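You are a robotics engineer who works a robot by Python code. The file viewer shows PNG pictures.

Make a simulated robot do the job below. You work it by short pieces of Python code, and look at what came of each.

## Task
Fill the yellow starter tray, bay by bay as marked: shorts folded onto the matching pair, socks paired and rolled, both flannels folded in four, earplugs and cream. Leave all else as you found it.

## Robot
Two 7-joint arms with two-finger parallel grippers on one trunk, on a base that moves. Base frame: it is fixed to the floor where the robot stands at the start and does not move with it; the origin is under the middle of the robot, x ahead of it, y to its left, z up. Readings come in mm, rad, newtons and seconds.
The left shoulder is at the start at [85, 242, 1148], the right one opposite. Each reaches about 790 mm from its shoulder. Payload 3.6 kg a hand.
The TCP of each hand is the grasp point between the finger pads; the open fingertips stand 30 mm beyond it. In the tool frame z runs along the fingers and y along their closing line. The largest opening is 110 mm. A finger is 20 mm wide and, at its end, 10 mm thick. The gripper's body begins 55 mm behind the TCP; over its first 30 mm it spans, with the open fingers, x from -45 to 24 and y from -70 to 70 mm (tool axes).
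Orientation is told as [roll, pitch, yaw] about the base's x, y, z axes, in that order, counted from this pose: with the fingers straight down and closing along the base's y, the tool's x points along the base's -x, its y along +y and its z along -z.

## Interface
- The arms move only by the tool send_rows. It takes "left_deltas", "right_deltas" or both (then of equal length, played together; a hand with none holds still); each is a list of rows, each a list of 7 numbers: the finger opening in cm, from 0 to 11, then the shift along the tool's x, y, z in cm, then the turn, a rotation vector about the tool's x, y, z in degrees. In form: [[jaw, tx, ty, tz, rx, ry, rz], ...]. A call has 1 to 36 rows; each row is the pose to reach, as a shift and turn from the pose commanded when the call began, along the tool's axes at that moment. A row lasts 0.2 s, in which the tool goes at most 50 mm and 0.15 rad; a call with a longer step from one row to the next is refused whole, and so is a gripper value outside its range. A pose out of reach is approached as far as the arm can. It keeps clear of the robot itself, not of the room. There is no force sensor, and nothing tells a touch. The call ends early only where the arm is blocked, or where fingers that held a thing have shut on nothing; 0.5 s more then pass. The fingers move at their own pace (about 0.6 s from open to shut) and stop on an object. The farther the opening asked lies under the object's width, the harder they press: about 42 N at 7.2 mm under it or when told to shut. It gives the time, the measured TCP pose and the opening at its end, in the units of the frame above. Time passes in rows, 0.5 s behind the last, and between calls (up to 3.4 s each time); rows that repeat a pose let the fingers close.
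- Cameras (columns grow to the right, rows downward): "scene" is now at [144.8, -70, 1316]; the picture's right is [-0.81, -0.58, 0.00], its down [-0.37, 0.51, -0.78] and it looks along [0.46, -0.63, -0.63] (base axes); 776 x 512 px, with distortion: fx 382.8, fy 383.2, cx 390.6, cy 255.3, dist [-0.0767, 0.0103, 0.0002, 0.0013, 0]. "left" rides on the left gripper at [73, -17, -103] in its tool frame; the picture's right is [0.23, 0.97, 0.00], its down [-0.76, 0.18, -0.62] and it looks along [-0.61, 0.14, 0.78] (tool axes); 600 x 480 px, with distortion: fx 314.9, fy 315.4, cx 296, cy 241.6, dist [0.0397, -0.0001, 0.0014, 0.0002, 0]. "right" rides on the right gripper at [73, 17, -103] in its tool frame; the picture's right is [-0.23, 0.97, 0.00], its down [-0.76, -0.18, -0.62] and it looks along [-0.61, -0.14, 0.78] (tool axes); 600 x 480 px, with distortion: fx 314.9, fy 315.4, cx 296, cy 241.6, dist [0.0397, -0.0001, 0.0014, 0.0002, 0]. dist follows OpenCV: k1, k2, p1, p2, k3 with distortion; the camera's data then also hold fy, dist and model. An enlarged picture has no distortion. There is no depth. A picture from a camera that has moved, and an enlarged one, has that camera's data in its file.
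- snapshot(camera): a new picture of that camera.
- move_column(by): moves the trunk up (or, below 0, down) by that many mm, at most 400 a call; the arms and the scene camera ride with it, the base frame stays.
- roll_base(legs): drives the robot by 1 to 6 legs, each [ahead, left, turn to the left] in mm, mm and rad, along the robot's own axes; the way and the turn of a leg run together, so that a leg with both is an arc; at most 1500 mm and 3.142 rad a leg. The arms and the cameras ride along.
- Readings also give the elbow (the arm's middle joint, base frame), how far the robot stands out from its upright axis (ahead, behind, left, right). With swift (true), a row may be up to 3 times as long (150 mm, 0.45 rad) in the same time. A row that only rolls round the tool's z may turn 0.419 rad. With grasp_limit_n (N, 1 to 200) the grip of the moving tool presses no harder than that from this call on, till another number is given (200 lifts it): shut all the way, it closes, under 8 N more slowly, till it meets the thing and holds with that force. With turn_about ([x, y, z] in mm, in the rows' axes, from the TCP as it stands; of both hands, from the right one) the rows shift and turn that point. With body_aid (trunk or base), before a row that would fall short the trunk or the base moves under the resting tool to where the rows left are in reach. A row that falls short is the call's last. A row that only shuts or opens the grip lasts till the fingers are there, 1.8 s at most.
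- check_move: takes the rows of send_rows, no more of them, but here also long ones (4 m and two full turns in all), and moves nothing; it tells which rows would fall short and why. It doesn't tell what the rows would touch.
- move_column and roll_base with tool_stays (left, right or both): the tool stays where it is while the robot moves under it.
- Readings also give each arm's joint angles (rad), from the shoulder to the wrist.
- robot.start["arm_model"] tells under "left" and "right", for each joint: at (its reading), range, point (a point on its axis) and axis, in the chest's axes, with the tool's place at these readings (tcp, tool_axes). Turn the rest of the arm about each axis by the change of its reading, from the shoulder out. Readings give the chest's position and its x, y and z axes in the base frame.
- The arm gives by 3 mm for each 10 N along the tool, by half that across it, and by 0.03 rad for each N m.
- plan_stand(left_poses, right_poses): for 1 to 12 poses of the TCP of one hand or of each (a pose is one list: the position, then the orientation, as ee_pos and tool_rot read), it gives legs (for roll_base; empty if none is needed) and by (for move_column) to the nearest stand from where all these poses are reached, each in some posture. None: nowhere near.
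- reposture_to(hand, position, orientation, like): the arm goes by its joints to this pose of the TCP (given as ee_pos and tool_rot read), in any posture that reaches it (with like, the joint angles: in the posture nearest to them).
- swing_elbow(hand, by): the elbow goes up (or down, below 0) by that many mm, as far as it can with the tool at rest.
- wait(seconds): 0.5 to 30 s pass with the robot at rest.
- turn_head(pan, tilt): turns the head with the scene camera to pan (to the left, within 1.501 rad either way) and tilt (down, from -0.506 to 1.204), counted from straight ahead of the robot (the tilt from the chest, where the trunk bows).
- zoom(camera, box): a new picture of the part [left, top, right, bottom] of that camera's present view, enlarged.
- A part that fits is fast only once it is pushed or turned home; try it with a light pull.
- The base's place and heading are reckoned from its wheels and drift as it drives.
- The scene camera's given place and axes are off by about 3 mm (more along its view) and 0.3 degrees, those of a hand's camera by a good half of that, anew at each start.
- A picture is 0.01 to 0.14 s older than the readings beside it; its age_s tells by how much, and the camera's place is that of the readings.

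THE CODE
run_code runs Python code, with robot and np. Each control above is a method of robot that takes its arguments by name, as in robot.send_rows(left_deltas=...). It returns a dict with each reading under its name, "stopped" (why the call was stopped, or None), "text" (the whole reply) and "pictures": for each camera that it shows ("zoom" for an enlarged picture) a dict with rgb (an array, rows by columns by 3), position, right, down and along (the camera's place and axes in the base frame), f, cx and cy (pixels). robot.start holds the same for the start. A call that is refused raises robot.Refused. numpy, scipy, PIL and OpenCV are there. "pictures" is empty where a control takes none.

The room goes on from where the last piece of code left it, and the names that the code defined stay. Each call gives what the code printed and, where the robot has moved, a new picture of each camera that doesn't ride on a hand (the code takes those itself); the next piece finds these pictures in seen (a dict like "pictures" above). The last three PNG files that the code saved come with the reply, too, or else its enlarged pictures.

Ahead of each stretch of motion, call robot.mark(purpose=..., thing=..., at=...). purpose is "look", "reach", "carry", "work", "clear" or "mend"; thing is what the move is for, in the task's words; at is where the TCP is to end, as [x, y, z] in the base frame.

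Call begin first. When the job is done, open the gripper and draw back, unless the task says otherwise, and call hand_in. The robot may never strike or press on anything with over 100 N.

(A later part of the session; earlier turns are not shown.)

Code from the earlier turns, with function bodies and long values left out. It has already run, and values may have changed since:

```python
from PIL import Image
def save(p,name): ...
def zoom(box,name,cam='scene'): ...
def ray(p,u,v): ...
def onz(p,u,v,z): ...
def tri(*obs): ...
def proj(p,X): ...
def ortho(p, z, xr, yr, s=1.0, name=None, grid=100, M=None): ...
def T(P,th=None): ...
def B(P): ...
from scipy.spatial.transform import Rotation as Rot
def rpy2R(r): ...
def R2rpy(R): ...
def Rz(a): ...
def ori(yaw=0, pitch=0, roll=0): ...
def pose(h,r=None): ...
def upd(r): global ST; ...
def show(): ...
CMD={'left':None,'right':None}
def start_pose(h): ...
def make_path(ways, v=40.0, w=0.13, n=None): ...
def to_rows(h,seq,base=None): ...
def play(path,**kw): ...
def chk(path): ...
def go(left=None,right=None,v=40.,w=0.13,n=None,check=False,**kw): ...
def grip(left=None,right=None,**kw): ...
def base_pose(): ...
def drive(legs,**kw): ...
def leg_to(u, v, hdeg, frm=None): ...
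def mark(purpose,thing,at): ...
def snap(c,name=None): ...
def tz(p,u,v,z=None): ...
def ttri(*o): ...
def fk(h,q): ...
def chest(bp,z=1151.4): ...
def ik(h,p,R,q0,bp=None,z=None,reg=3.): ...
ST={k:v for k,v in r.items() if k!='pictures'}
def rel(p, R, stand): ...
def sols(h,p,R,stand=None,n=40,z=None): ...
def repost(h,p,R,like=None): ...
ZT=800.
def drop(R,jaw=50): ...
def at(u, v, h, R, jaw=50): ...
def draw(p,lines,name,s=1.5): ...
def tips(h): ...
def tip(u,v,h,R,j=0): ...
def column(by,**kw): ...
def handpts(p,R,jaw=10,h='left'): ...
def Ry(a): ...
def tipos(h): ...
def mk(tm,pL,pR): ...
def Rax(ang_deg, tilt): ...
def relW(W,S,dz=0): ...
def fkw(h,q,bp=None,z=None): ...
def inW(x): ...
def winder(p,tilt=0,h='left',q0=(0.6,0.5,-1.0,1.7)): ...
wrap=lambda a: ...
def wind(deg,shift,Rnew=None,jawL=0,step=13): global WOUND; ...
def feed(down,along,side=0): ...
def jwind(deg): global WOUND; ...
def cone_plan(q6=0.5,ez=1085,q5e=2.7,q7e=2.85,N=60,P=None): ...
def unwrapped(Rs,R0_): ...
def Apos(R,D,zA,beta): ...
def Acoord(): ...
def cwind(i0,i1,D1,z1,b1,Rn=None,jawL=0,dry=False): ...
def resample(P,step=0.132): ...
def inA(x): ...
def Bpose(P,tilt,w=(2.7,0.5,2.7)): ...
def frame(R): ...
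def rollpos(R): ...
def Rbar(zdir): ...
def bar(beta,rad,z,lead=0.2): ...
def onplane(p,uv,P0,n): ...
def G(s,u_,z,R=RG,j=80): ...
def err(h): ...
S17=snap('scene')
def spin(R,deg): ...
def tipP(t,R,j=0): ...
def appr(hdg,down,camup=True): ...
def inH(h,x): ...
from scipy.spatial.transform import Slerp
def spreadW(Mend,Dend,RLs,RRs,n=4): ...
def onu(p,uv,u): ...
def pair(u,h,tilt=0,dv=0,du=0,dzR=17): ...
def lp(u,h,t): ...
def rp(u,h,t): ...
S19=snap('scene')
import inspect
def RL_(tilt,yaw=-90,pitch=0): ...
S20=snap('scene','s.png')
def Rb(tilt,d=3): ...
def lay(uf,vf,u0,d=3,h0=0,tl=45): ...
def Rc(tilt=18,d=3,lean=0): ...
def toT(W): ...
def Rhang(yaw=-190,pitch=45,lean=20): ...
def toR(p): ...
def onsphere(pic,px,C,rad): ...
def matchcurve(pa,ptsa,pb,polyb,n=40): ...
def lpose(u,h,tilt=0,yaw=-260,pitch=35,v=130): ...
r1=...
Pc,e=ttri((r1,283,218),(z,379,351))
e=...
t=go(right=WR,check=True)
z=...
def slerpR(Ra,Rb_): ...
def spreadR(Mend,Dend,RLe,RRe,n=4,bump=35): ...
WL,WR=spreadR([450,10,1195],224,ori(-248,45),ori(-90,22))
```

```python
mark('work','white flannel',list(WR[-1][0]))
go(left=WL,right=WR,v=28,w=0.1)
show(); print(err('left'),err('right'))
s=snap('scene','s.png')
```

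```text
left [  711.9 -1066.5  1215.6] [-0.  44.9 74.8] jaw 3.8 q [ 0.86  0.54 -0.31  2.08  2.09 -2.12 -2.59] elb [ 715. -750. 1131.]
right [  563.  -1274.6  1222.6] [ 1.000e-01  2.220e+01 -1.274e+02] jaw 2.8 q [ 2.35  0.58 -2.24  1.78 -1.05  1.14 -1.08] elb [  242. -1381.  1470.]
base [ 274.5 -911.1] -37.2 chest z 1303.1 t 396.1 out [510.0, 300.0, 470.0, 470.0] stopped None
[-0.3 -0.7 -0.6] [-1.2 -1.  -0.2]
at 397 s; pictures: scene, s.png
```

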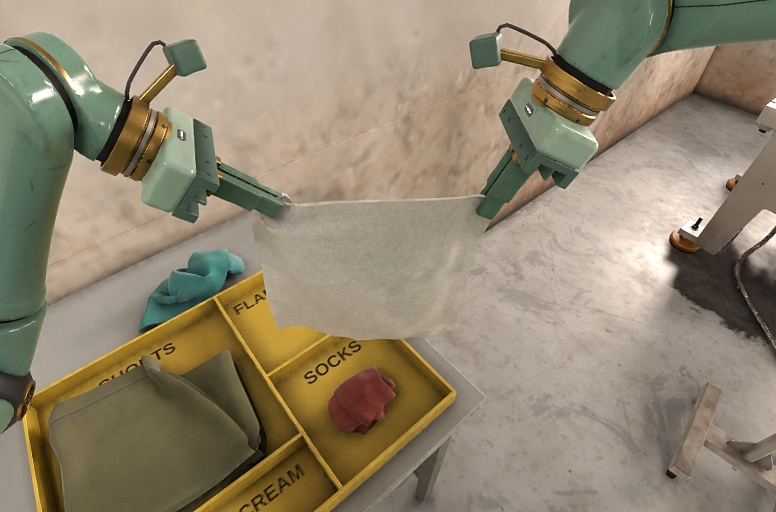

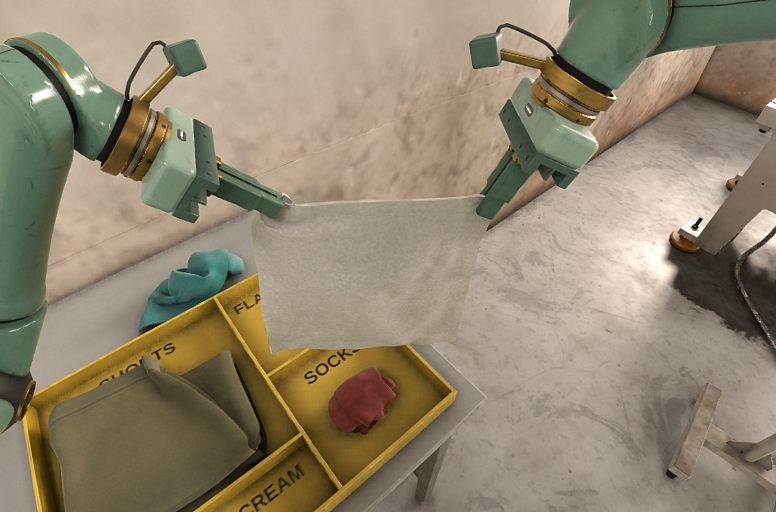

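```python
def edge(pic,pts,z=800,name=''):
    P_=np.array([tz(pic,*p,z) for p in pts]); d=P_[-1]-P_[0]
    print(name,P_[:,:2].round().tolist(),'hdg',np.degrees(np.arctan2(d[1],d[0])).round(1))
edge(S20,[(0,328),(278,198)],name='far edge now')
edge(S20,[(485,397),(278,198)],name='right edge now')
edge(S20,[(362,512),(485,397)],name='near edge now')
edge(S20,[(22,402),(308,247)],843,name='tray far now')
for k in ['S17','S18','S19']:
    p=globals()[k]; print(k,T(np.array(p['position'])).round())
Image.fromarray(np.hstack([S17['rgb'],S19['rgb']])).save('a.png')
```

```text
far edge now [[1220.0, -558.0], [1252.0, -1255.0]] hdg -87.3
right edge now [[495.0, -1293.0], [1252.0, -1255.0]] hdg 2.9
near edge now [[481.0, -1016.0], [495.0, -1293.0]] hdg -87.0
tray far now [[951.0, -619.0], [981.0, -1212.0]] hdg -87.1
S17 [ 376. -957. 1449.]
S18 [ 409.  -52. 1476.]
S19 [ 402.  -51. 1460.]
at 397 s; pictures: a.png
```

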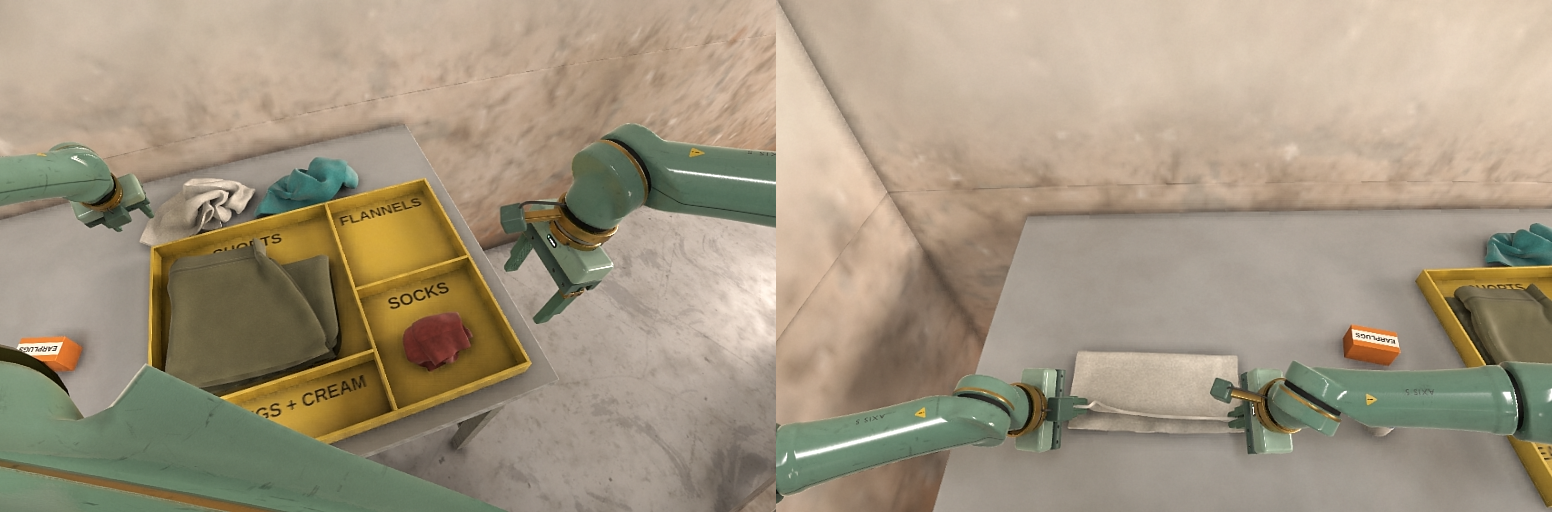

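```python
edge(S19,[(253,215),(775,208)],name='far edge at SF')
edge(S19,[(158,511),(253,215)],name='left edge at SF')
edge(S17,[(0,218),(407,125)],name='far edge SE before')
edge(S17,[(556,380),(407,125)],name='right edge SE before')
```

```text
far edge at SF [[1196.0, 321.0], [1238.0, -1197.0]] hdg -88.4
left edge at SF [[503.0, 302.0], [1196.0, 321.0]] hdg 1.6
far edge SE before [[1215.0, -210.0], [1234.0, -1272.0]] hdg -89.0
right edge SE before [[484.0, -1288.0], [1234.0, -1272.0]] hdg 1.3
at 397 s; pictures: none, as the robot has not moved
```

```python
REG=[np.array([495.,-1293.]),np.array([458.,-1290.]),2.9]   # odometry point, true point, angle
def stand(u,v,h):
    a=np.radians(REG[2]);Q=Rz(a)[:2,:2]
    p=REG[0]+Q@(np.array([u,v])-REG[1]); return (p[0],p[1],h+REG[2])
s1=stand(266,-840,0); s2=stand(278,-70,0); print(s1,s2)
mark('carry','white flannel',[700,-150,1222])
drive([leg_to(*s1),leg_to(*s2,frm=s1)])
show()
S21=snap('scene','s.png')
```

```text
(np.float64(280.47906038611524), np.float64(-853.2901337618451), 2.9) (np.float64(253.50712881325623), np.float64(-83.66911344910113), 2.9)
STOPPED stopped in leg 2: the robot was blocked (the scanner: something stands in the base's way); the commanded pose is now the measured one
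left [ 823.5 -781.8 1215.8] [1.000e-01 4.500e+01 1.023e+02] jaw 3.8 q [ 0.86  0.55 -0.31  2.08  2.09 -2.12 -2.6 ] elb [ 680. -500. 1131.]
right [  787.6 -1035.1  1222.3] [  0.1  22.3 -99.8] jaw 2.8 q [ 2.35  0.57 -2.24  1.78 -1.05  1.14 -1.09] elb [  552. -1277.  1469.]
base [ 357.9 -846. ] -9.7 chest z 1303.4 t 403.9 out [510.0, 320.0, 470.0, 470.0] stopped stopped in leg 2: the robot was blocked (the scanner: something stands in the base's way); the commanded pose is now the measured one
at 404 s; pictures: scene, s.png
```

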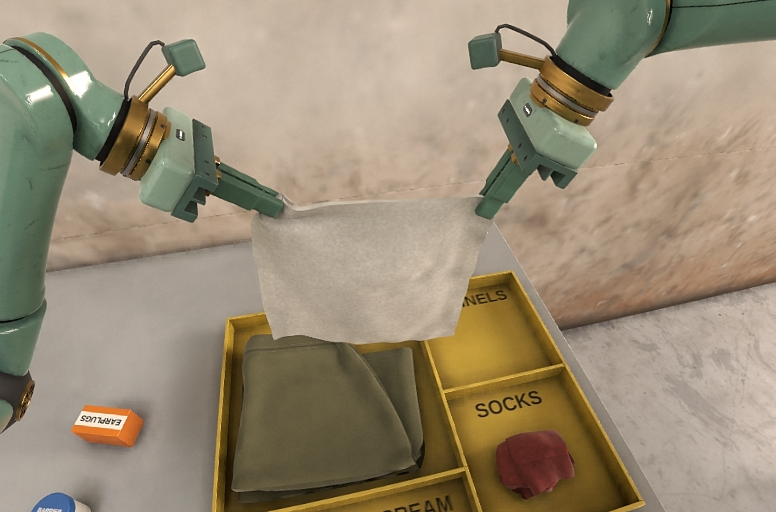

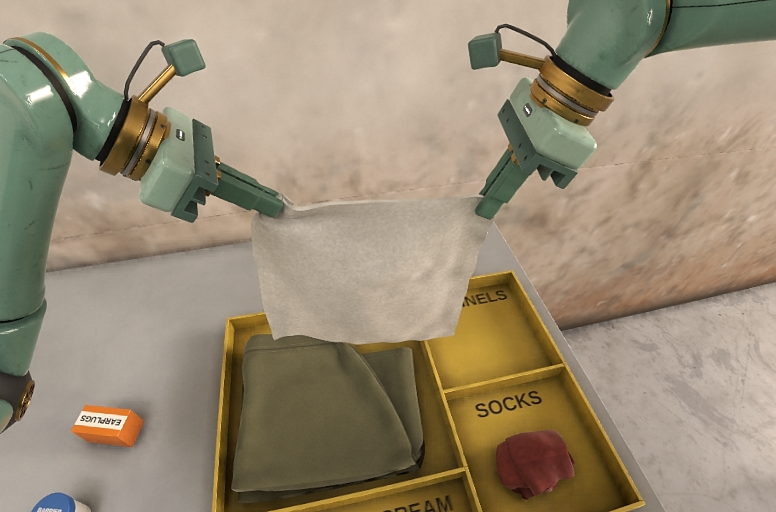

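```python
print(ST['text'][:900])
print(leg_to(*s2,frm=s1), leg_to(*s2,frm=(s1[0],s1[1],np.radians(s1[2]))))
edge(S21,[(47,271),(200,255)],name='far edge')
edge(S21,[(662,511),(497,226)],name='right edge')
edge(S21,[(226,319),(513,272)],843,name='tray far')
edge(S21,[(645,505),(513,272)],843,name='tray right')
```

```text
t: 403.9
left_ee_pos: [526.7, -1005.9, 1215.8]
left_tool_rot: [0.002, 0.786, 1.456]
left_gripper_width: 3.8
left_joint angles: [0.855, 0.545, -0.311, 2.077, 2.091, -2.117, -2.597]
left_elbow: [482.0, -693.0, 1131.1]
right_ee_pos: [410.9, -1234.0, 1222.3]
right_tool_rot: [0.002, 0.389, -2.07]
right_gripper_width: 2.8
right_joint angles: [2.351, 0.574, -2.236, 1.778, -1.049, 1.143, -1.089]
right_elbow: [110.2, -1386.9, 1469.0]
trunk travel left (down, up): [-417.0, 346.0]
robot x, y, heading: [65.4, -916.3, -0.498]
stands out: [510.0, 320.0, 470.0, 470.0]
chest position: [89.0, -929.3, 1303.4]
chest axes: [[0.876, -0.4781, -0.0638], [0.4791, 0.8778, 0.0], [0.056, -0.0306, 0.998]]
head pan, tilt: [-0.002, 0.799]
stopped in leg 2: the robot was blocked (the scanner: something stands in the base's way); the commanded pose is now the measured one
[1099.529157961648, 144.33156031708677, -2.8493854516921644] [12.000000000000014, 770.0000000000001, 0.0]
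far edge [[1204.0, -132.0], [1193.0, -516.0]] hdg -91.6
right edge [[507.0, -1291.0], [1170.0, -1269.0]] hdg 1.9
tray far [[954.0, -621.0], [976.0, -1223.0]] hdg -88.0
tray right [[518.0, -1243.0], [976.0, -1223.0]] hdg 2.5
at 404 s; pictures: none, as the robot has not moved
```

```python
REG=[np.array([489.,-1297.]),np.array([458.,-1290.]),2.1]
def legs_via(*stands):
    out=[];frm=None
    for s_ in stands:
        out.append(leg_to(*s_,frm=frm)); frm=(s_[0],s_[1],np.radians(s_[2]))
    return out
s1=stand(270,-770,0); s2=stand(278,-70,0)
L_=legs_via(s1,s2); print(np.round(L_,3))
assert abs(L_[1][2])<0.01 and abs(L_[1][0])<20 and L_[0][0]<0
mark('carry','white flannel',[700,-150,1222])
drive(L_)
show()
S21=snap('scene','s.png')
```

```text
[[-7.9935e+01  5.6734e+01  2.0600e-01]
 [ 8.0000e+00  7.0000e+02  0.0000e+00]]
left [ 716.1   73.8 1216.1] [1.000e-01 4.490e+01 1.136e+02] jaw 3.8 q [ 0.86  0.55 -0.31  2.08  2.09 -2.12 -2.59] elb [ 521.  322. 1132.]
right [ 730.  -180.8 1222.4] [  0.2  22.3 -88.4] jaw 2.8 q [ 2.35  0.58 -2.24  1.78 -1.05  1.14 -1.09] elb [ 547. -465. 1469.]
base [274.2 -81.2] 1.4 chest z 1303.2 t 409.7 out [510.0, 310.0, 470.0, 470.0] stopped None
at 410 s; pictures: scene, s.png
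```

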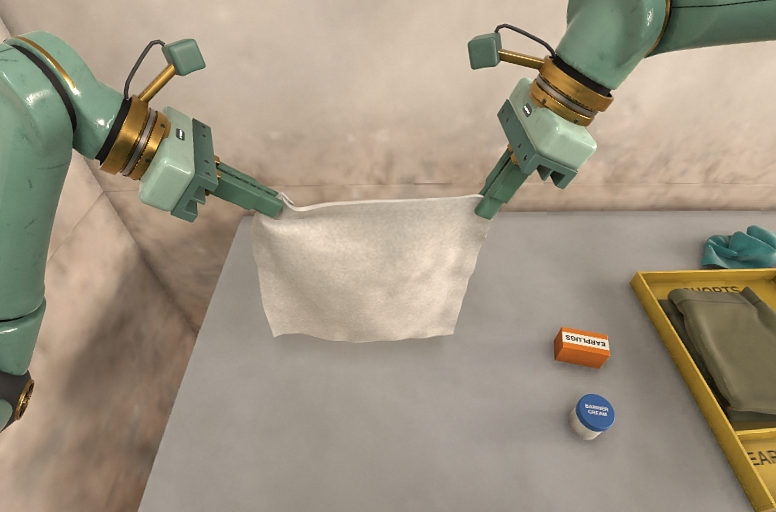

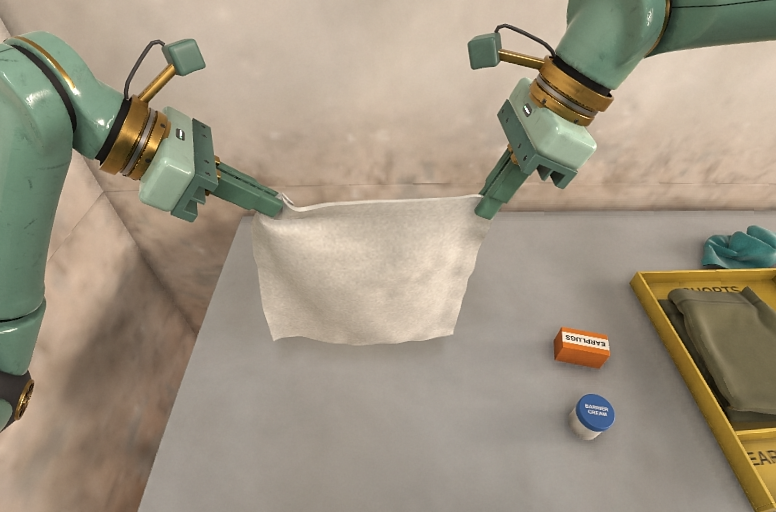

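```python
edge(S21,[(241,216),(775,211)],name='far edge')
edge(S21,[(139,511),(241,216)],name='left edge')
z=zoom([230,170,330,250],'z.png'); z2=zoom([440,170,540,250],'z2.png')
print(CMD, toR(tipos('left')),toR(tipos('right')))
l=snap('left','l.png')
```

```text
far edge [[1175.0, 348.0], [1248.0, -1190.0]] hdg -87.3
left edge [[486.0, 308.0], [1175.0, 348.0]] hdg 3.3
{'left': None, 'right': None} [ 453.48778913  124.22594861 1194.85720027] [ 453.16712618  -99.67748533 1194.64146134]
at 412 s; pictures: z.png, z2.png, l.png
```

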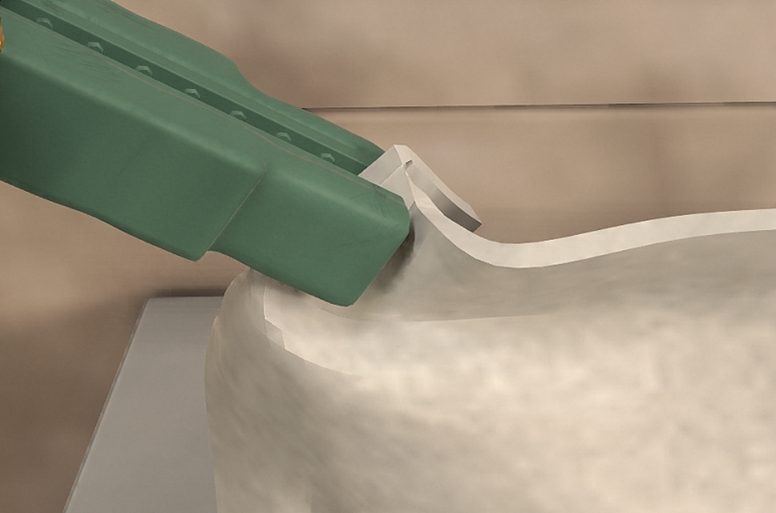

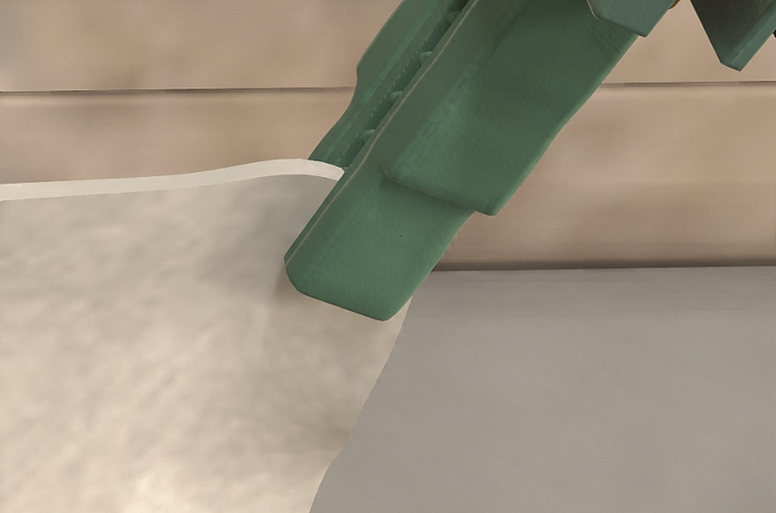

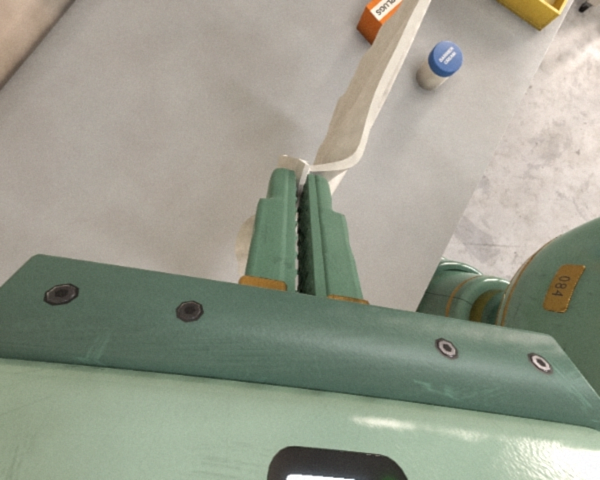

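```python
def mkpair(C,ang,D,RLf,RRf,off=12,dzR=0):
    a=np.array([np.cos(np.radians(ang)),np.sin(np.radians(ang)),0]);b=np.array([-a[1],a[0],0]);Q=Rz(np.radians(ang))
    def f(s,h,tilt=0,ds=0,db=0,dD=0,tiltR=None):
        M=np.array([C[0],C[1],ZT+h])+a*s+b*(db-off)
        tr=tilt if tiltR is None else tiltR
        return toT([tipP(M+b*(D+dD)/2+a*ds,Q@Ry(-tilt)@RLf)])[0],toT([tipP(M-b*(D+dD)/2-a*ds+[0,0,dzR],Q@Ry(-tr)@RRf)])[0]
    return f
for C,ang in [((435,80),15),((420,90),15),((435,80),20)]:
    f=mkpair(C,ang,230,ori(-264,42),ori(-90,20),dzR=0)
    P=[f(-20,345),f(-78,290),f(-64,262),f(-10,232),f(60,165),f(130,98),f(60,90,8),f(-20,45,15),f(-50,25,18)]
    t=go(left=[p[0] for p in P],right=[p[1] for p in P],check=True,v=45); print(C,ang,t[:50])
```

```text
19 rows: left hand would fall short: row 10, 11, 12, 13, 14, 15, 16, 17, 18, 19 (row 10: joint 6, 7 at its end (1 is at the shoulder); short by 25.0 mm and 0.0 rad; another posture of the arm reaches the last pose; with body_aid the robot looks for a place from which the rows are in reach)
right hand would fall short: row 13 (row 13: the arm is stretched; short by 22.0 mm and 0.0 rad; another posture of the arm reaches the last pose; with body_aid the robot looks for a place from which the rows are in reach)
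(435, 80) 15 left hand would fall short: row 10, 11, 12, 13, 14
19 rows: left hand would fall short: row 5, 10, 11, 12, 13, 14, 15, 16, 17, 18, 19 (row 5: joint 4 at its end (1 is at the shoulder); short by 5.0 mm and 0.0 rad; another posture of the arm reaches the last pose; with body_aid the robot looks for a place from which the rows are in reach)
right hand would fall short: row 13 (row 13: the arm is stretched; short by 9.0 mm and 0.0 rad; another posture of the arm reaches the last pose; with body_aid the robot looks for a place from which the rows are in reach)
(420, 90) 15 left hand would fall short: row 5, 10, 11, 12, 13,
19 rows: left hand would fall short: row 5, 6, 10, 11, 12, 13, 14, 15, 16, 17, 18, 19 (row 5: joint 4 at its end (1 is at the shoulder); short by 11.0 mm and 0.0 rad; another posture of the arm reaches the last pose; with body_aid the robot looks for a place from which the rows are in reach)
right hand would fall short: row 12, 13, 14 (row 12: the arm is stretched; short by 8.0 mm and 0.0 rad; another posture of the arm reaches the last pose; with body_aid the robot looks for a place from which the rows are in reach)
(435, 80) 20 left hand would fall short: row 5, 6, 10, 11, 12,
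at 412 s; pictures: scene
```

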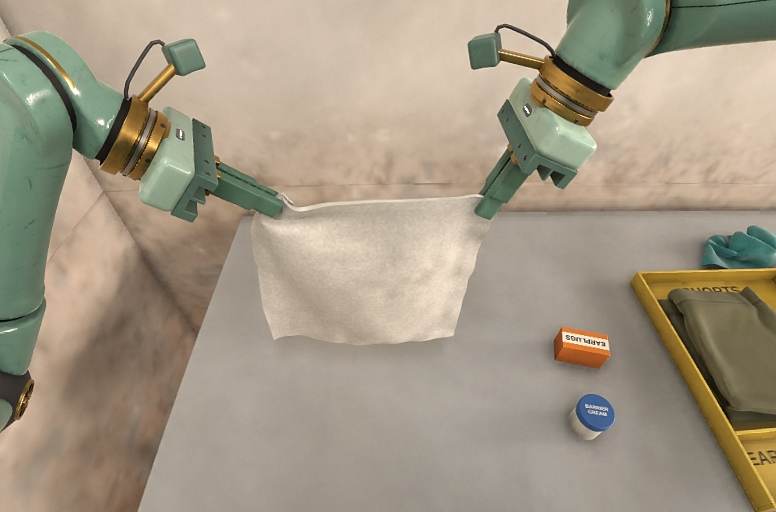

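```python
def firstfold(f): return [f(-20,345),f(-78,290),f(-64,262),f(-10,232,0,tiltR=4),f(60,165,4,tiltR=10),f(130,98,8,tiltR=14),f(60,90,10,tiltR=14),f(-20,45,14,tiltR=14),f(-50,25,15,tiltR=14)]
for C,ang,yw,pt in [((435,60),10,-250,45),((435,60),10,-245,40),((435,50),0,-245,45),((435,60),15,-250,45),((440,60),15,-245,40)]:
    f=mkpair(C,ang,230,ori(yw,pt),ori(-90,20),dzR=0)
    P=firstfold(f)
    import io,contextlib
    with contextlib.redirect_stdout(io.StringIO()): t=go(left=[p[0] for p in P],right=[p[1] for p in P],check=True,v=45)
    print(C,ang,yw,pt,t[:260])
```

```text
(435, 60) 10 -250 45 left hand would fall short: row 4, 5 (row 4: joint 4 at its end (1 is at the shoulder); short by 6.0 mm and 0.0 rad; another posture of the arm reaches the last pose; with body_aid the robot looks for a place from which the rows are in reach)
(435, 60) 10 -245 40 left hand would fall short: row 4, 5 (row 4: joint 4 at its end (1 is at the shoulder); short by 16.0 mm and 0.0 rad; another posture of the arm reaches the last pose; with body_aid the robot looks for a place from which the rows are in reach)
(435, 50) 0 -245 45 left hand would fall short: row 8, 9, 10, 11, 12, 13, 14, 15, 16, 17, 18 (row 8: the arm would meet the robot's body; short by 15.0 mm and 0.017 rad; another posture of the arm reaches the last pose; with body_aid the robot looks for a place from which the row
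(435, 60) 15 -250 45 left hand would fall short: row 4, 5 (row 4: joint 4 at its end (1 is at the shoulder); short by 36.0 mm and 0.0 rad; another posture of the arm reaches the last pose; with body_aid the robot looks for a place from which the rows are in reach)
(440, 60) 15 -245 40 left hand would fall short: row 5, 6 (row 5: joint 4 at its end (1 is at the shoulder); short by 40.0 mm and 0.0 rad; another posture of the arm reaches the last pose; with body_aid the robot looks for a place from which the rows are in reach)
at 412 s; pictures: scene
```

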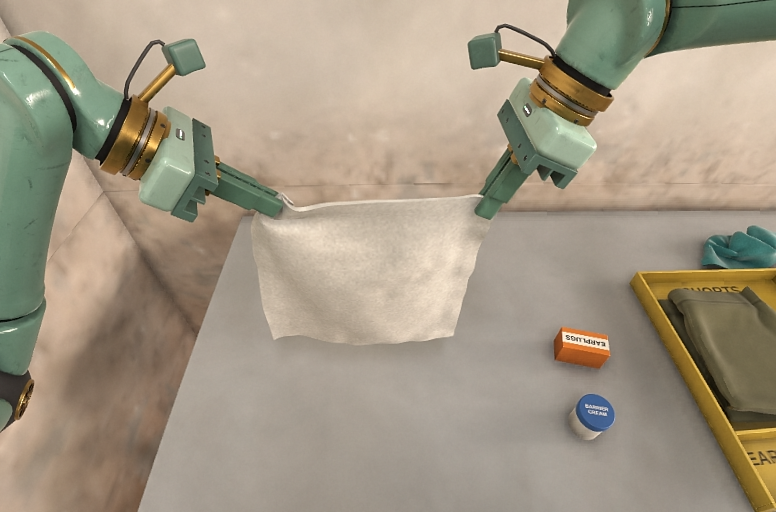

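```python
def chk(**kw):
    with contextlib.redirect_stdout(io.StringIO()): return go(check=True,**kw)
for C,ang,yw,pt in [((448,60),10,-252,42),((450,70),10,-253,40),((455,75),12,-254,40)]:
    f=mkpair(C,ang,230,ori(yw,pt),ori(-90,20),dzR=0)
    P=firstfold(f)
    t=chk(left=[p[0] for p in P],right=[p[1] for p in P],v=30)
    print(C,ang,yw,pt,t[:260])
```

```text
Traceback (most recent call last):
  File "code195", line 6, in <module>
    t=chk(left=[p[0] for p in P],right=[p[1] for p in P],v=30)
  File "code195", line 2, in chk
    with contextlib.redirect_stdout(io.StringIO()): return go(check=True,**kw)
                                                           ~~^^^^^^^^^^^^^^^^^
TypeError: chk() takes 0 positional arguments but 1 was given
at 412 s; pictures: none, as the robot has not moved
```

```python
import dis
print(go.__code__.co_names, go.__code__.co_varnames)
ins=list(dis.get_instructions(go))
for i,x in enumerate(ins):
    if x.argval=='chk':
        for y in ins[max(0,i-22):i+16]: print(y.opname,y.argrepr)
        print('----')
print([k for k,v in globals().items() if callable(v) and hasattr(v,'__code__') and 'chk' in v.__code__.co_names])
```

```text
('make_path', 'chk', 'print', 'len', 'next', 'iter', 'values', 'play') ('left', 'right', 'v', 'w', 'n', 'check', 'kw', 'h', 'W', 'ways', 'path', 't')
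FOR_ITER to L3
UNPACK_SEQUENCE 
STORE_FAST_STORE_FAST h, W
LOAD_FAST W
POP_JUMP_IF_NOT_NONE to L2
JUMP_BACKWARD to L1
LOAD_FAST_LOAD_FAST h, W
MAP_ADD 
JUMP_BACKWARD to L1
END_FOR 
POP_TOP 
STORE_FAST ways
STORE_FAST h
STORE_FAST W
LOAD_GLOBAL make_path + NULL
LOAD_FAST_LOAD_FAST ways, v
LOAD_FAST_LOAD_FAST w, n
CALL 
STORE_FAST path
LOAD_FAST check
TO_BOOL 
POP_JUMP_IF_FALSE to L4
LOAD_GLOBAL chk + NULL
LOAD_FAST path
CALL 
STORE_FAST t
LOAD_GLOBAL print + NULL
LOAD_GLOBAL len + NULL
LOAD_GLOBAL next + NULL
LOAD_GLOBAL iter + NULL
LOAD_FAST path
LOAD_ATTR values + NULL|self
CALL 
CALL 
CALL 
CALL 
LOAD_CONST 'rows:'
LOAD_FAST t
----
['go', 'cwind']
at 412 s; pictures: none, as the robot has not moved
```

```python
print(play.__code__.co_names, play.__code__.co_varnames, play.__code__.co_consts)
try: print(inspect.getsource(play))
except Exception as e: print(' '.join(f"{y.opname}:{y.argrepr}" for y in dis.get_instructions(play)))
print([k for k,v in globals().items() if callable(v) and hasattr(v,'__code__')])
```

```text
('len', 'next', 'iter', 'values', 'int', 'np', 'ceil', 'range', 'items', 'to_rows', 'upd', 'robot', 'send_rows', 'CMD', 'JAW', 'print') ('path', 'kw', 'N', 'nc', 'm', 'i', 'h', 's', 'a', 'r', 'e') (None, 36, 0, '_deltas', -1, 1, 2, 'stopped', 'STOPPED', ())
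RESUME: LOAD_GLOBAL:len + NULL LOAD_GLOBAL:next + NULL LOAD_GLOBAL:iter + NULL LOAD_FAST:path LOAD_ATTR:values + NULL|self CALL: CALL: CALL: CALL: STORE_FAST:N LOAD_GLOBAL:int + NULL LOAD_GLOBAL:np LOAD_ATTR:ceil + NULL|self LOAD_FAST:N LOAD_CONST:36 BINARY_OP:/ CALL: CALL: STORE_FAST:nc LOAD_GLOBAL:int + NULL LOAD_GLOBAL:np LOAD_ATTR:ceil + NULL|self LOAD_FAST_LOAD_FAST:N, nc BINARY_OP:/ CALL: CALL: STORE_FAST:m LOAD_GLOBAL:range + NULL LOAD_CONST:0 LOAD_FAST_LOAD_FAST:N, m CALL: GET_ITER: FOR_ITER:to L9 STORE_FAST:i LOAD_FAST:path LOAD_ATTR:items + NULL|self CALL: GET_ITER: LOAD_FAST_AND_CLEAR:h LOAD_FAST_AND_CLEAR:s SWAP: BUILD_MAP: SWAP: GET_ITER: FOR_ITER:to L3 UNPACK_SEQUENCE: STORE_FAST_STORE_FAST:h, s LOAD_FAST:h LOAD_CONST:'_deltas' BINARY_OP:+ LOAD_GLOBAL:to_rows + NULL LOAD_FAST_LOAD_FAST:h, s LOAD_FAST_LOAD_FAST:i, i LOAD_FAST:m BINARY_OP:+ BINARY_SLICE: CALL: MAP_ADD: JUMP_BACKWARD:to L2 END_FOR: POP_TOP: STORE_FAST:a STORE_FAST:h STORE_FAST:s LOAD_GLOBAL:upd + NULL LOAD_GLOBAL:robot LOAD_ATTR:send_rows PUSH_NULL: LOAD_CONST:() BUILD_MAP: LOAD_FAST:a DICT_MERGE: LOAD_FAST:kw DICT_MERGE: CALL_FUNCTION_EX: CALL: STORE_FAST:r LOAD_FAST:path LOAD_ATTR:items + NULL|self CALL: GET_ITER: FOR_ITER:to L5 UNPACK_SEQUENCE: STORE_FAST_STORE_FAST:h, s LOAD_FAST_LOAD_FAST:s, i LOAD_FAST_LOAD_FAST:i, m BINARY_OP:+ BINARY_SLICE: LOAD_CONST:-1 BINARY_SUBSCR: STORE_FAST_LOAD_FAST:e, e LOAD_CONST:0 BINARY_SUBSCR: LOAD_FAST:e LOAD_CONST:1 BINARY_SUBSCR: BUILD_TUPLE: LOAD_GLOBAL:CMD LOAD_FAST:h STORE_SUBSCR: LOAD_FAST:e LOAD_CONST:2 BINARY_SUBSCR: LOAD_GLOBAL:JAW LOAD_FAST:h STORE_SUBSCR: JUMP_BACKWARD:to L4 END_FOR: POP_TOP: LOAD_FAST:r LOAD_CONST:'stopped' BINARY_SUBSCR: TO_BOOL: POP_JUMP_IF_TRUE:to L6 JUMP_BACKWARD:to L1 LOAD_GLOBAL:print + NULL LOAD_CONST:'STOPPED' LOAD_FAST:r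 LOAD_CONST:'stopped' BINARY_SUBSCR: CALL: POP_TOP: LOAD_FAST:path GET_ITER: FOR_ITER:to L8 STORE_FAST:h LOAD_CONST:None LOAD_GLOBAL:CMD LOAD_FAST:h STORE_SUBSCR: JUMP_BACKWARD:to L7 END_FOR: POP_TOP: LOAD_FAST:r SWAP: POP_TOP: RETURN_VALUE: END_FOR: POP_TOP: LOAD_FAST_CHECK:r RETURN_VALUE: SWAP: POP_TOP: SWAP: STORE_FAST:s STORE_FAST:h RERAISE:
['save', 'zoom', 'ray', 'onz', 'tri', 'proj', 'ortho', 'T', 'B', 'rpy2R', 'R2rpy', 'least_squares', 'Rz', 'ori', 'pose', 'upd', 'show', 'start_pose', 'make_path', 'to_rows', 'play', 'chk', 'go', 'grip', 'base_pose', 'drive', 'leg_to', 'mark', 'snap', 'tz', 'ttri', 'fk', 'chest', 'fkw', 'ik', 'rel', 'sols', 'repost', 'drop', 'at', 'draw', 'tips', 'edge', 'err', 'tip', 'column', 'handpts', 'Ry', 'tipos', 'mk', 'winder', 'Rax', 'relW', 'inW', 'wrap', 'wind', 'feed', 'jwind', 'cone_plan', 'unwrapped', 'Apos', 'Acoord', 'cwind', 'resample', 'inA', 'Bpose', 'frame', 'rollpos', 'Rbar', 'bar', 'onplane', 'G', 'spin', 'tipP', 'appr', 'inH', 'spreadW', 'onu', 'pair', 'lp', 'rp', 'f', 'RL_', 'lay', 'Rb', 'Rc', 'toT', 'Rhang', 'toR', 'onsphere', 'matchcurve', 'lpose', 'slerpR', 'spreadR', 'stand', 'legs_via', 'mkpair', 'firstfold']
at 412 s; pictures: none, as the robot has not moved
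```

```python
def chk(path):
    N=len(next(iter(path.values())))
    idx=list(range(N)) if N<=36 else sorted(set(np.linspace(0,N-1,36).round().astype(int)))
    a={h+'_deltas':to_rows(h,[s[i] for i in idx]) for h,s in path.items()}
    return robot.check_move(**a)['text']
def qcheck(**kw):
    with contextlib.redirect_stdout(io.StringIO()): return go(check=True,**kw)
for C,ang,yw,pt in [((448,60),10,-252,42),((450,70),10,-253,40),((455,75),12,-254,40)]:
    f=mkpair(C,ang,230,ori(yw,pt),ori(-90,20),dzR=0)
    P=firstfold(f)
    t=qcheck(left=[p[0] for p in P],right=[p[1] for p in P],v=30)
    print(C,ang,yw,pt,t[:260])
```

```text
(448, 60) 10 -252 42 every row is in reach
(450, 70) 10 -253 40 left hand would fall short: row 11, 12, 13, 14, 15, 16, 17, 18, 19, 20, 21, 22, 23 (row 11: joint 6, 7 at its end (1 is at the shoulder); short by 17.0 mm and 0.017 rad; another posture of the arm reaches the last pose; with body_aid the robot looks for a plac
(455, 75) 12 -254 40 left hand would fall short: row 11, 12, 13, 14, 15, 16, 17, 18, 19, 20, 21, 22, 23 (row 11: joint 6, 7 at its end (1 is at the shoulder); short by 17.0 mm and 0.017 rad; another posture of the arm reaches the last pose; with body_aid the robot looks for a plac
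at 412 s; pictures: scene
```

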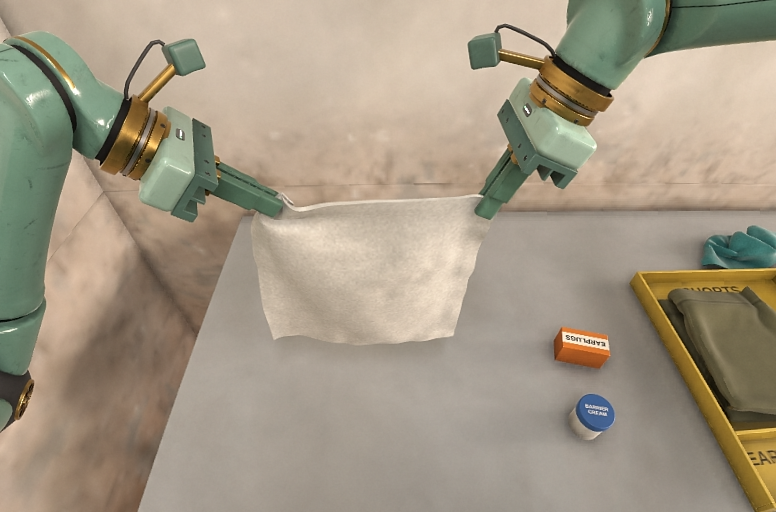

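```python
f=mkpair((448,60),10,230,ori(-252,42),ori(-90,20),dzR=0)
P=firstfold(f)[:6]
mark('work','white flannel',list(P[-1][1][0]))
go(left=[p[0] for p in P],right=[p[1] for p in P],v=24)
show(); print(err('left'),err('right')); print([x for x in ST['text'].split('\n') if 'reach' in x])
def RM(P_):
    u,v,th=base_pose(); return B(np.asarray(P_)@Rz(th).T+[u,v,0])
z=zoom([190,250,490,470],'z.png')
o=ortho(z,804,(300,660),(-160,280),2.2,'o.png',M=RM,grid=50)
```

```text
left [814.1 133.  918.9] [-10.   44.1 112.5] jaw 3.8 q [ 1.62  0.61 -2.48  1.41  0.65  0.23 -2.51] elb [ 573.  334. 1276.]
right [ 868.6 -121.   925.8] [ 14.6  19.7 -73.7] jaw 2.4 q [ 1.46  0.16 -2.08  0.87 -1.25  0.81 -1.5 ] elb [ 629. -340. 1236.]
base [274.2 -81.3] 1.4 chest z 1303.9 t 417.8 out [640.0, 310.0, 480.0, 350.0] stopped None
[-0.6 -0.7 -0.3] [ 0.  -0.9  0.4]
[]
at 418 s; pictures: scene, z.png, o.png
```

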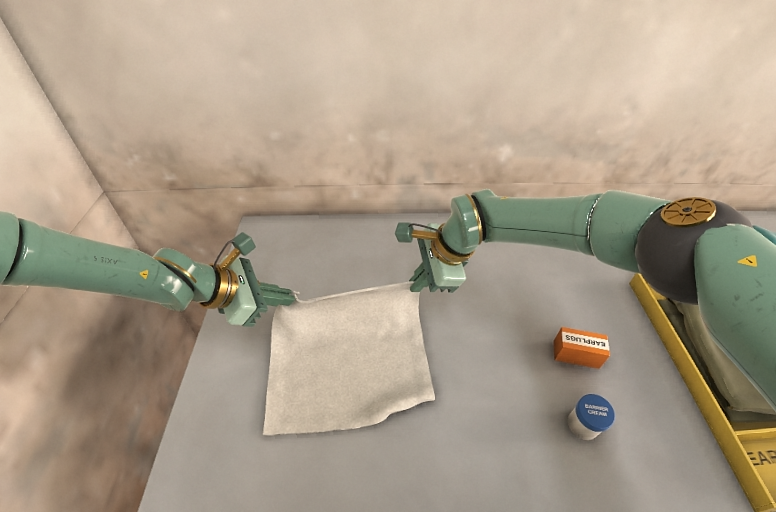

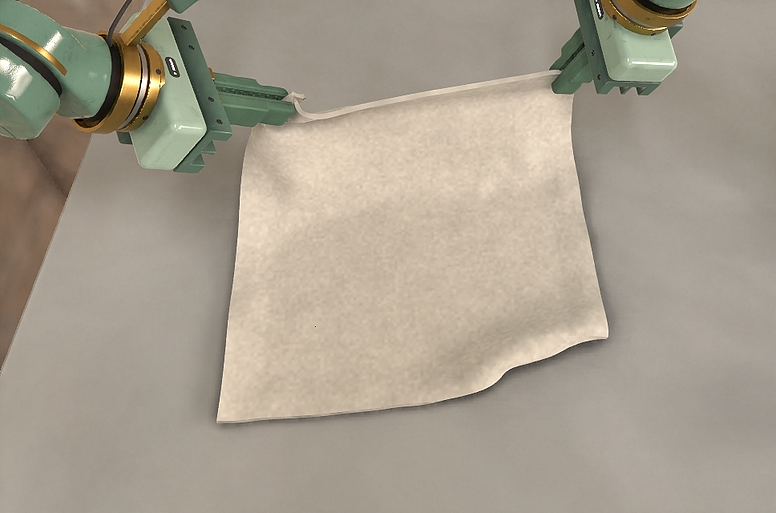

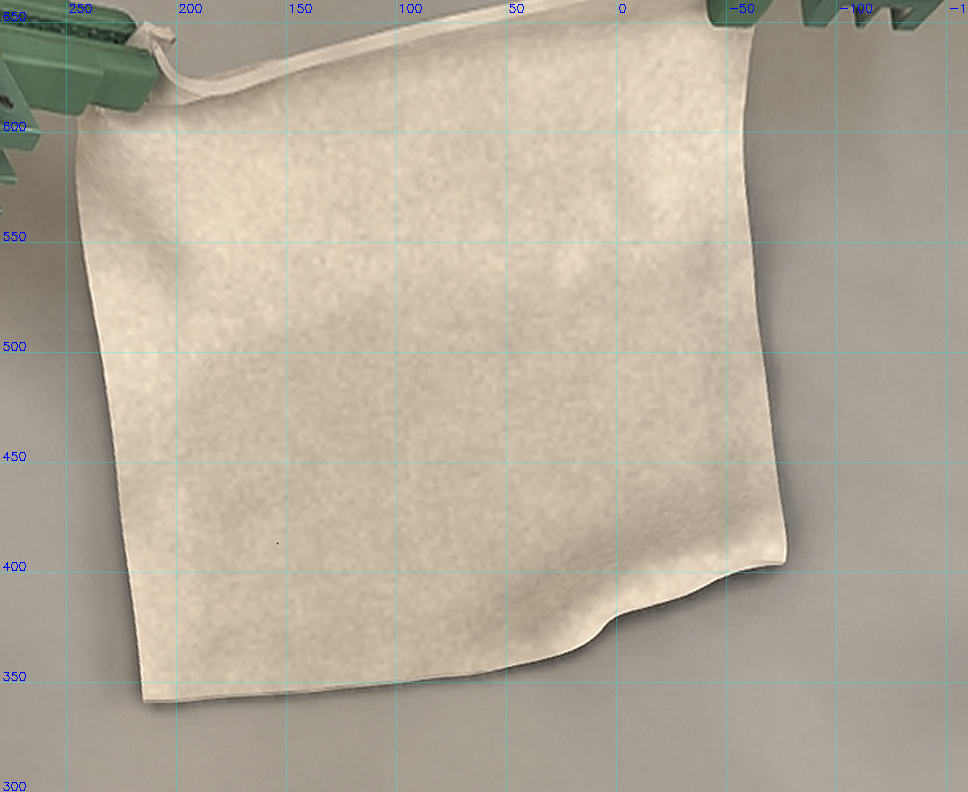

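```python
P=[f(160,92,12,tiltR=22),f(190,88,16,tiltR=28)]
t=qcheck(left=[p[0] for p in P],right=[p[1] for p in P],v=15); print(t[:300])
if t.startswith('every'):
    go(left=[p[0] for p in P],right=[p[1] for p in P],v=15)
    show(); print(err('left'),err('right'))
    z=zoom([190,230,490,450],'z.png')
    o=ortho(z,804,(340,700),(-160,280),2.2,'o.png',M=RM,grid=50)
```

```text
every row is in reach
left [871.2 144.4 907.6] [-21.3  44.8 104.9] jaw 3.8 q [ 1.45  0.57 -2.28  1.12  0.36  0.28 -2.4 ] elb [ 575.  318. 1234.]
right [ 920.6 -109.5  912.7] [ 29.2  18.  -68.6] jaw 2.4 q [ 1.33  0.06 -1.96  0.59 -1.24  0.64 -1.69] elb [ 620. -307. 1199.]
base [274.2 -81.3] 1.4 chest z 1303.2 t 419.4 out [680.0, 310.0, 470.0, 310.0] stopped None
[ 0.5 -0.4 -0.1] [-0.4  0.1 -0.2]
at 420 s; pictures: scene, z.png, o.png
```

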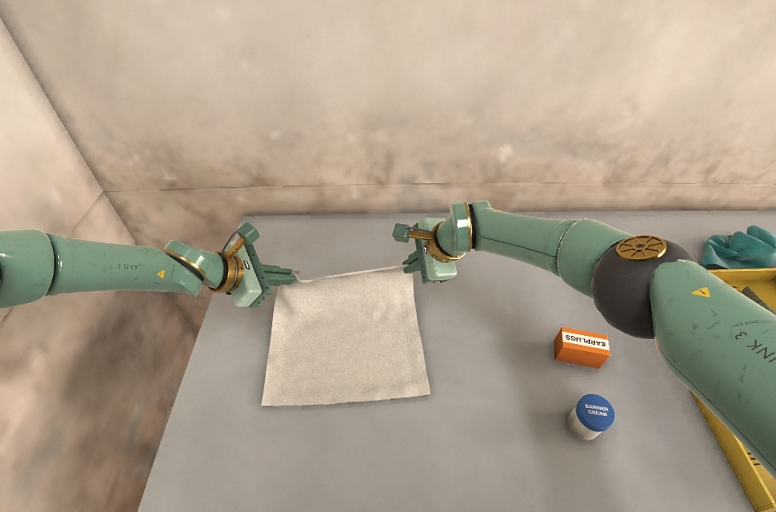

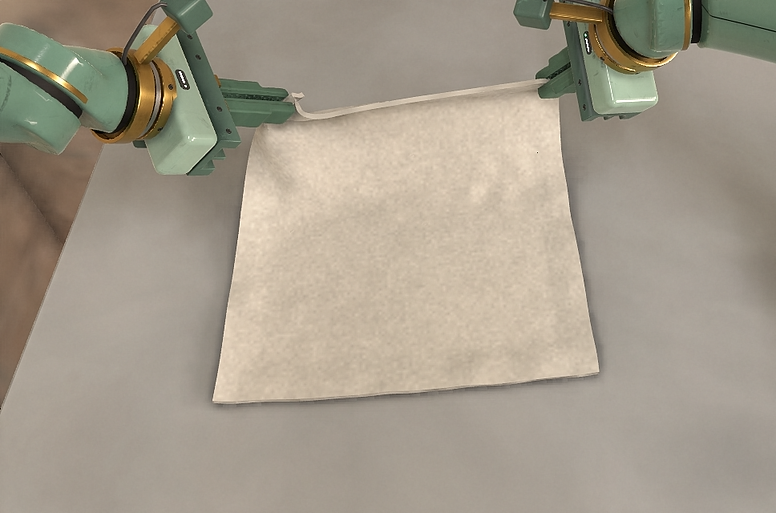

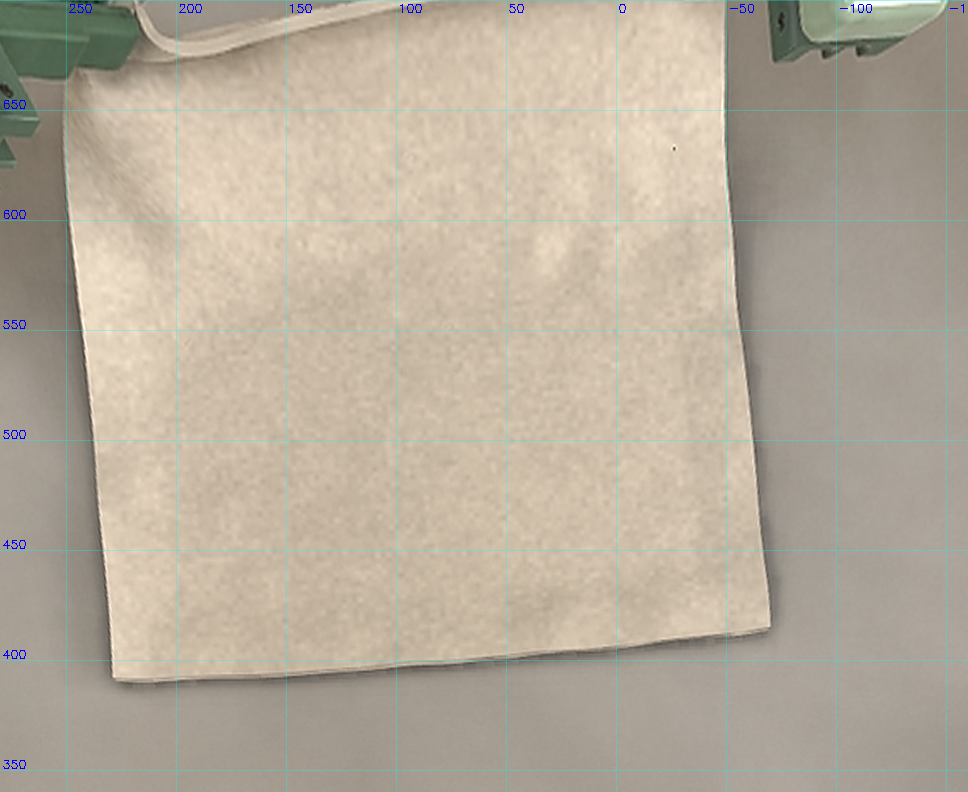

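```python
cl,cr=np.array([391.,228,0]),np.array([414.,-69,0]); mid=(cl+cr)/2
an=np.radians(5);a_=np.array([np.cos(an),np.sin(an),0]);b_=np.array([-a_[1],a_[0],0])
for h in ('left','right'):
    t_=toR(tipos(h))-mid; print(h,(t_@a_).round(1),(t_@b_).round(1),t_[2]-800)
z1=zoom([270,255,330,305],'z1.png'); z2=zoom([380,240,440,290],'z2.png'); r=snap('right','r.png')
```

```text
left 223.9 95.8 88.00000000000045
right 244.0 -133.3 88.00000000000045
at 420 s; pictures: z1.png, z2.png, r.png
```

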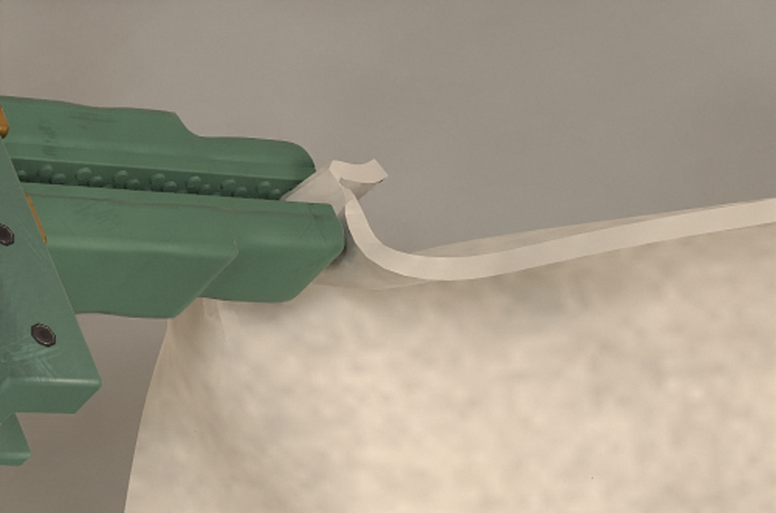

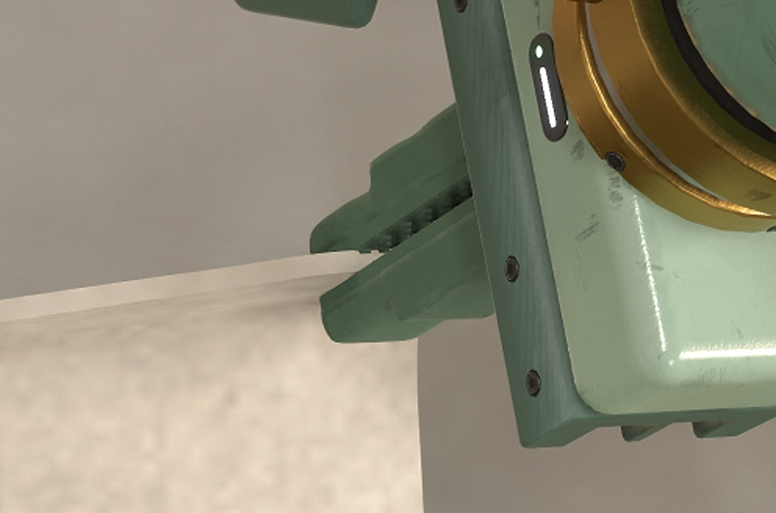

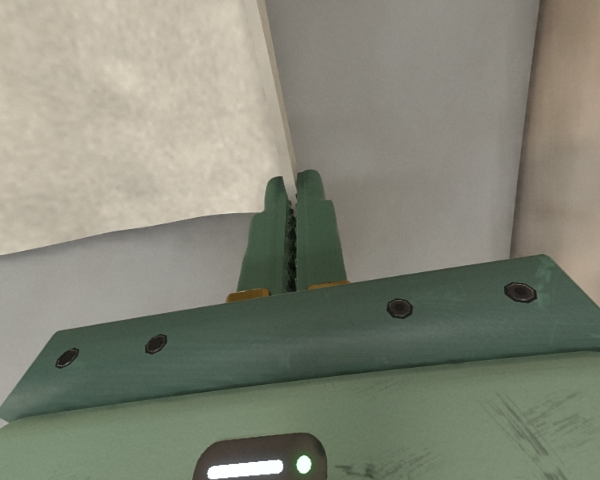

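```python
Q5=Rz(an)
def pl(s,h,b=95,tilt=15,yaw=-247,pt=42): return toT([tipP(mid+a_*s+b_*b+[0,0,ZT+h],Q5@Ry(-tilt)@ori(yaw,pt))])[0]
def pr(s,h,b=-132,tilt=15,yaw=-90,pt=20): return toT([tipP(mid+a_*s+b_*b+[0,0,ZT+h],Q5@Ry(-tilt)@ori(yaw,pt))])[0]
WL=[pl(165,108),pl(100,92),pl(55,55),pl(38,34)]
WR=[pr(175,112,tilt=22),pr(104,98,tilt=18),pr(58,62),pr(40,41)]
t=qcheck(left=WL+[pl(20,22)],right=WR+[pr(22,28)],v=22); print(t[:300])
if t.startswith('every'):
    mark('work','white flannel',list(WR[-1][0]))
    go(left=WL,right=WR,v=22)
    show(); print(err('left'),err('right'))
    z=zoom([220,280,480,450],'z.png')
    o=ortho(z,808,(340,600),(-130,280),2.3,'o.png',M=RM,grid=50)
    l=snap('left','l.png')
```

```text
every row is in reach
left [685.7 123.7 853.8] [-20.1  46.1 105.5] jaw 3.8 q [ 0.86  0.97 -1.68  1.74  0.06 -0.18 -2.42] elb [ 447.  406. 1159.]
right [ 723.1 -129.7  868.9] [ 16.   19.4 -77.9] jaw 2.4 q [ 1.44  0.39 -2.19  1.6  -2.26  0.57 -0.27] elb [ 615. -411. 1227.]
base [274.2 -81.3] 1.4 chest z 1303.1 t 422.4 out [490.0, 310.0, 550.0, 420.0] stopped None
[-0.6 -0.1  0.3] [ 0.1 -0.3  0.7]
at 422 s; pictures: scene, z.png, o.png, l.png
```

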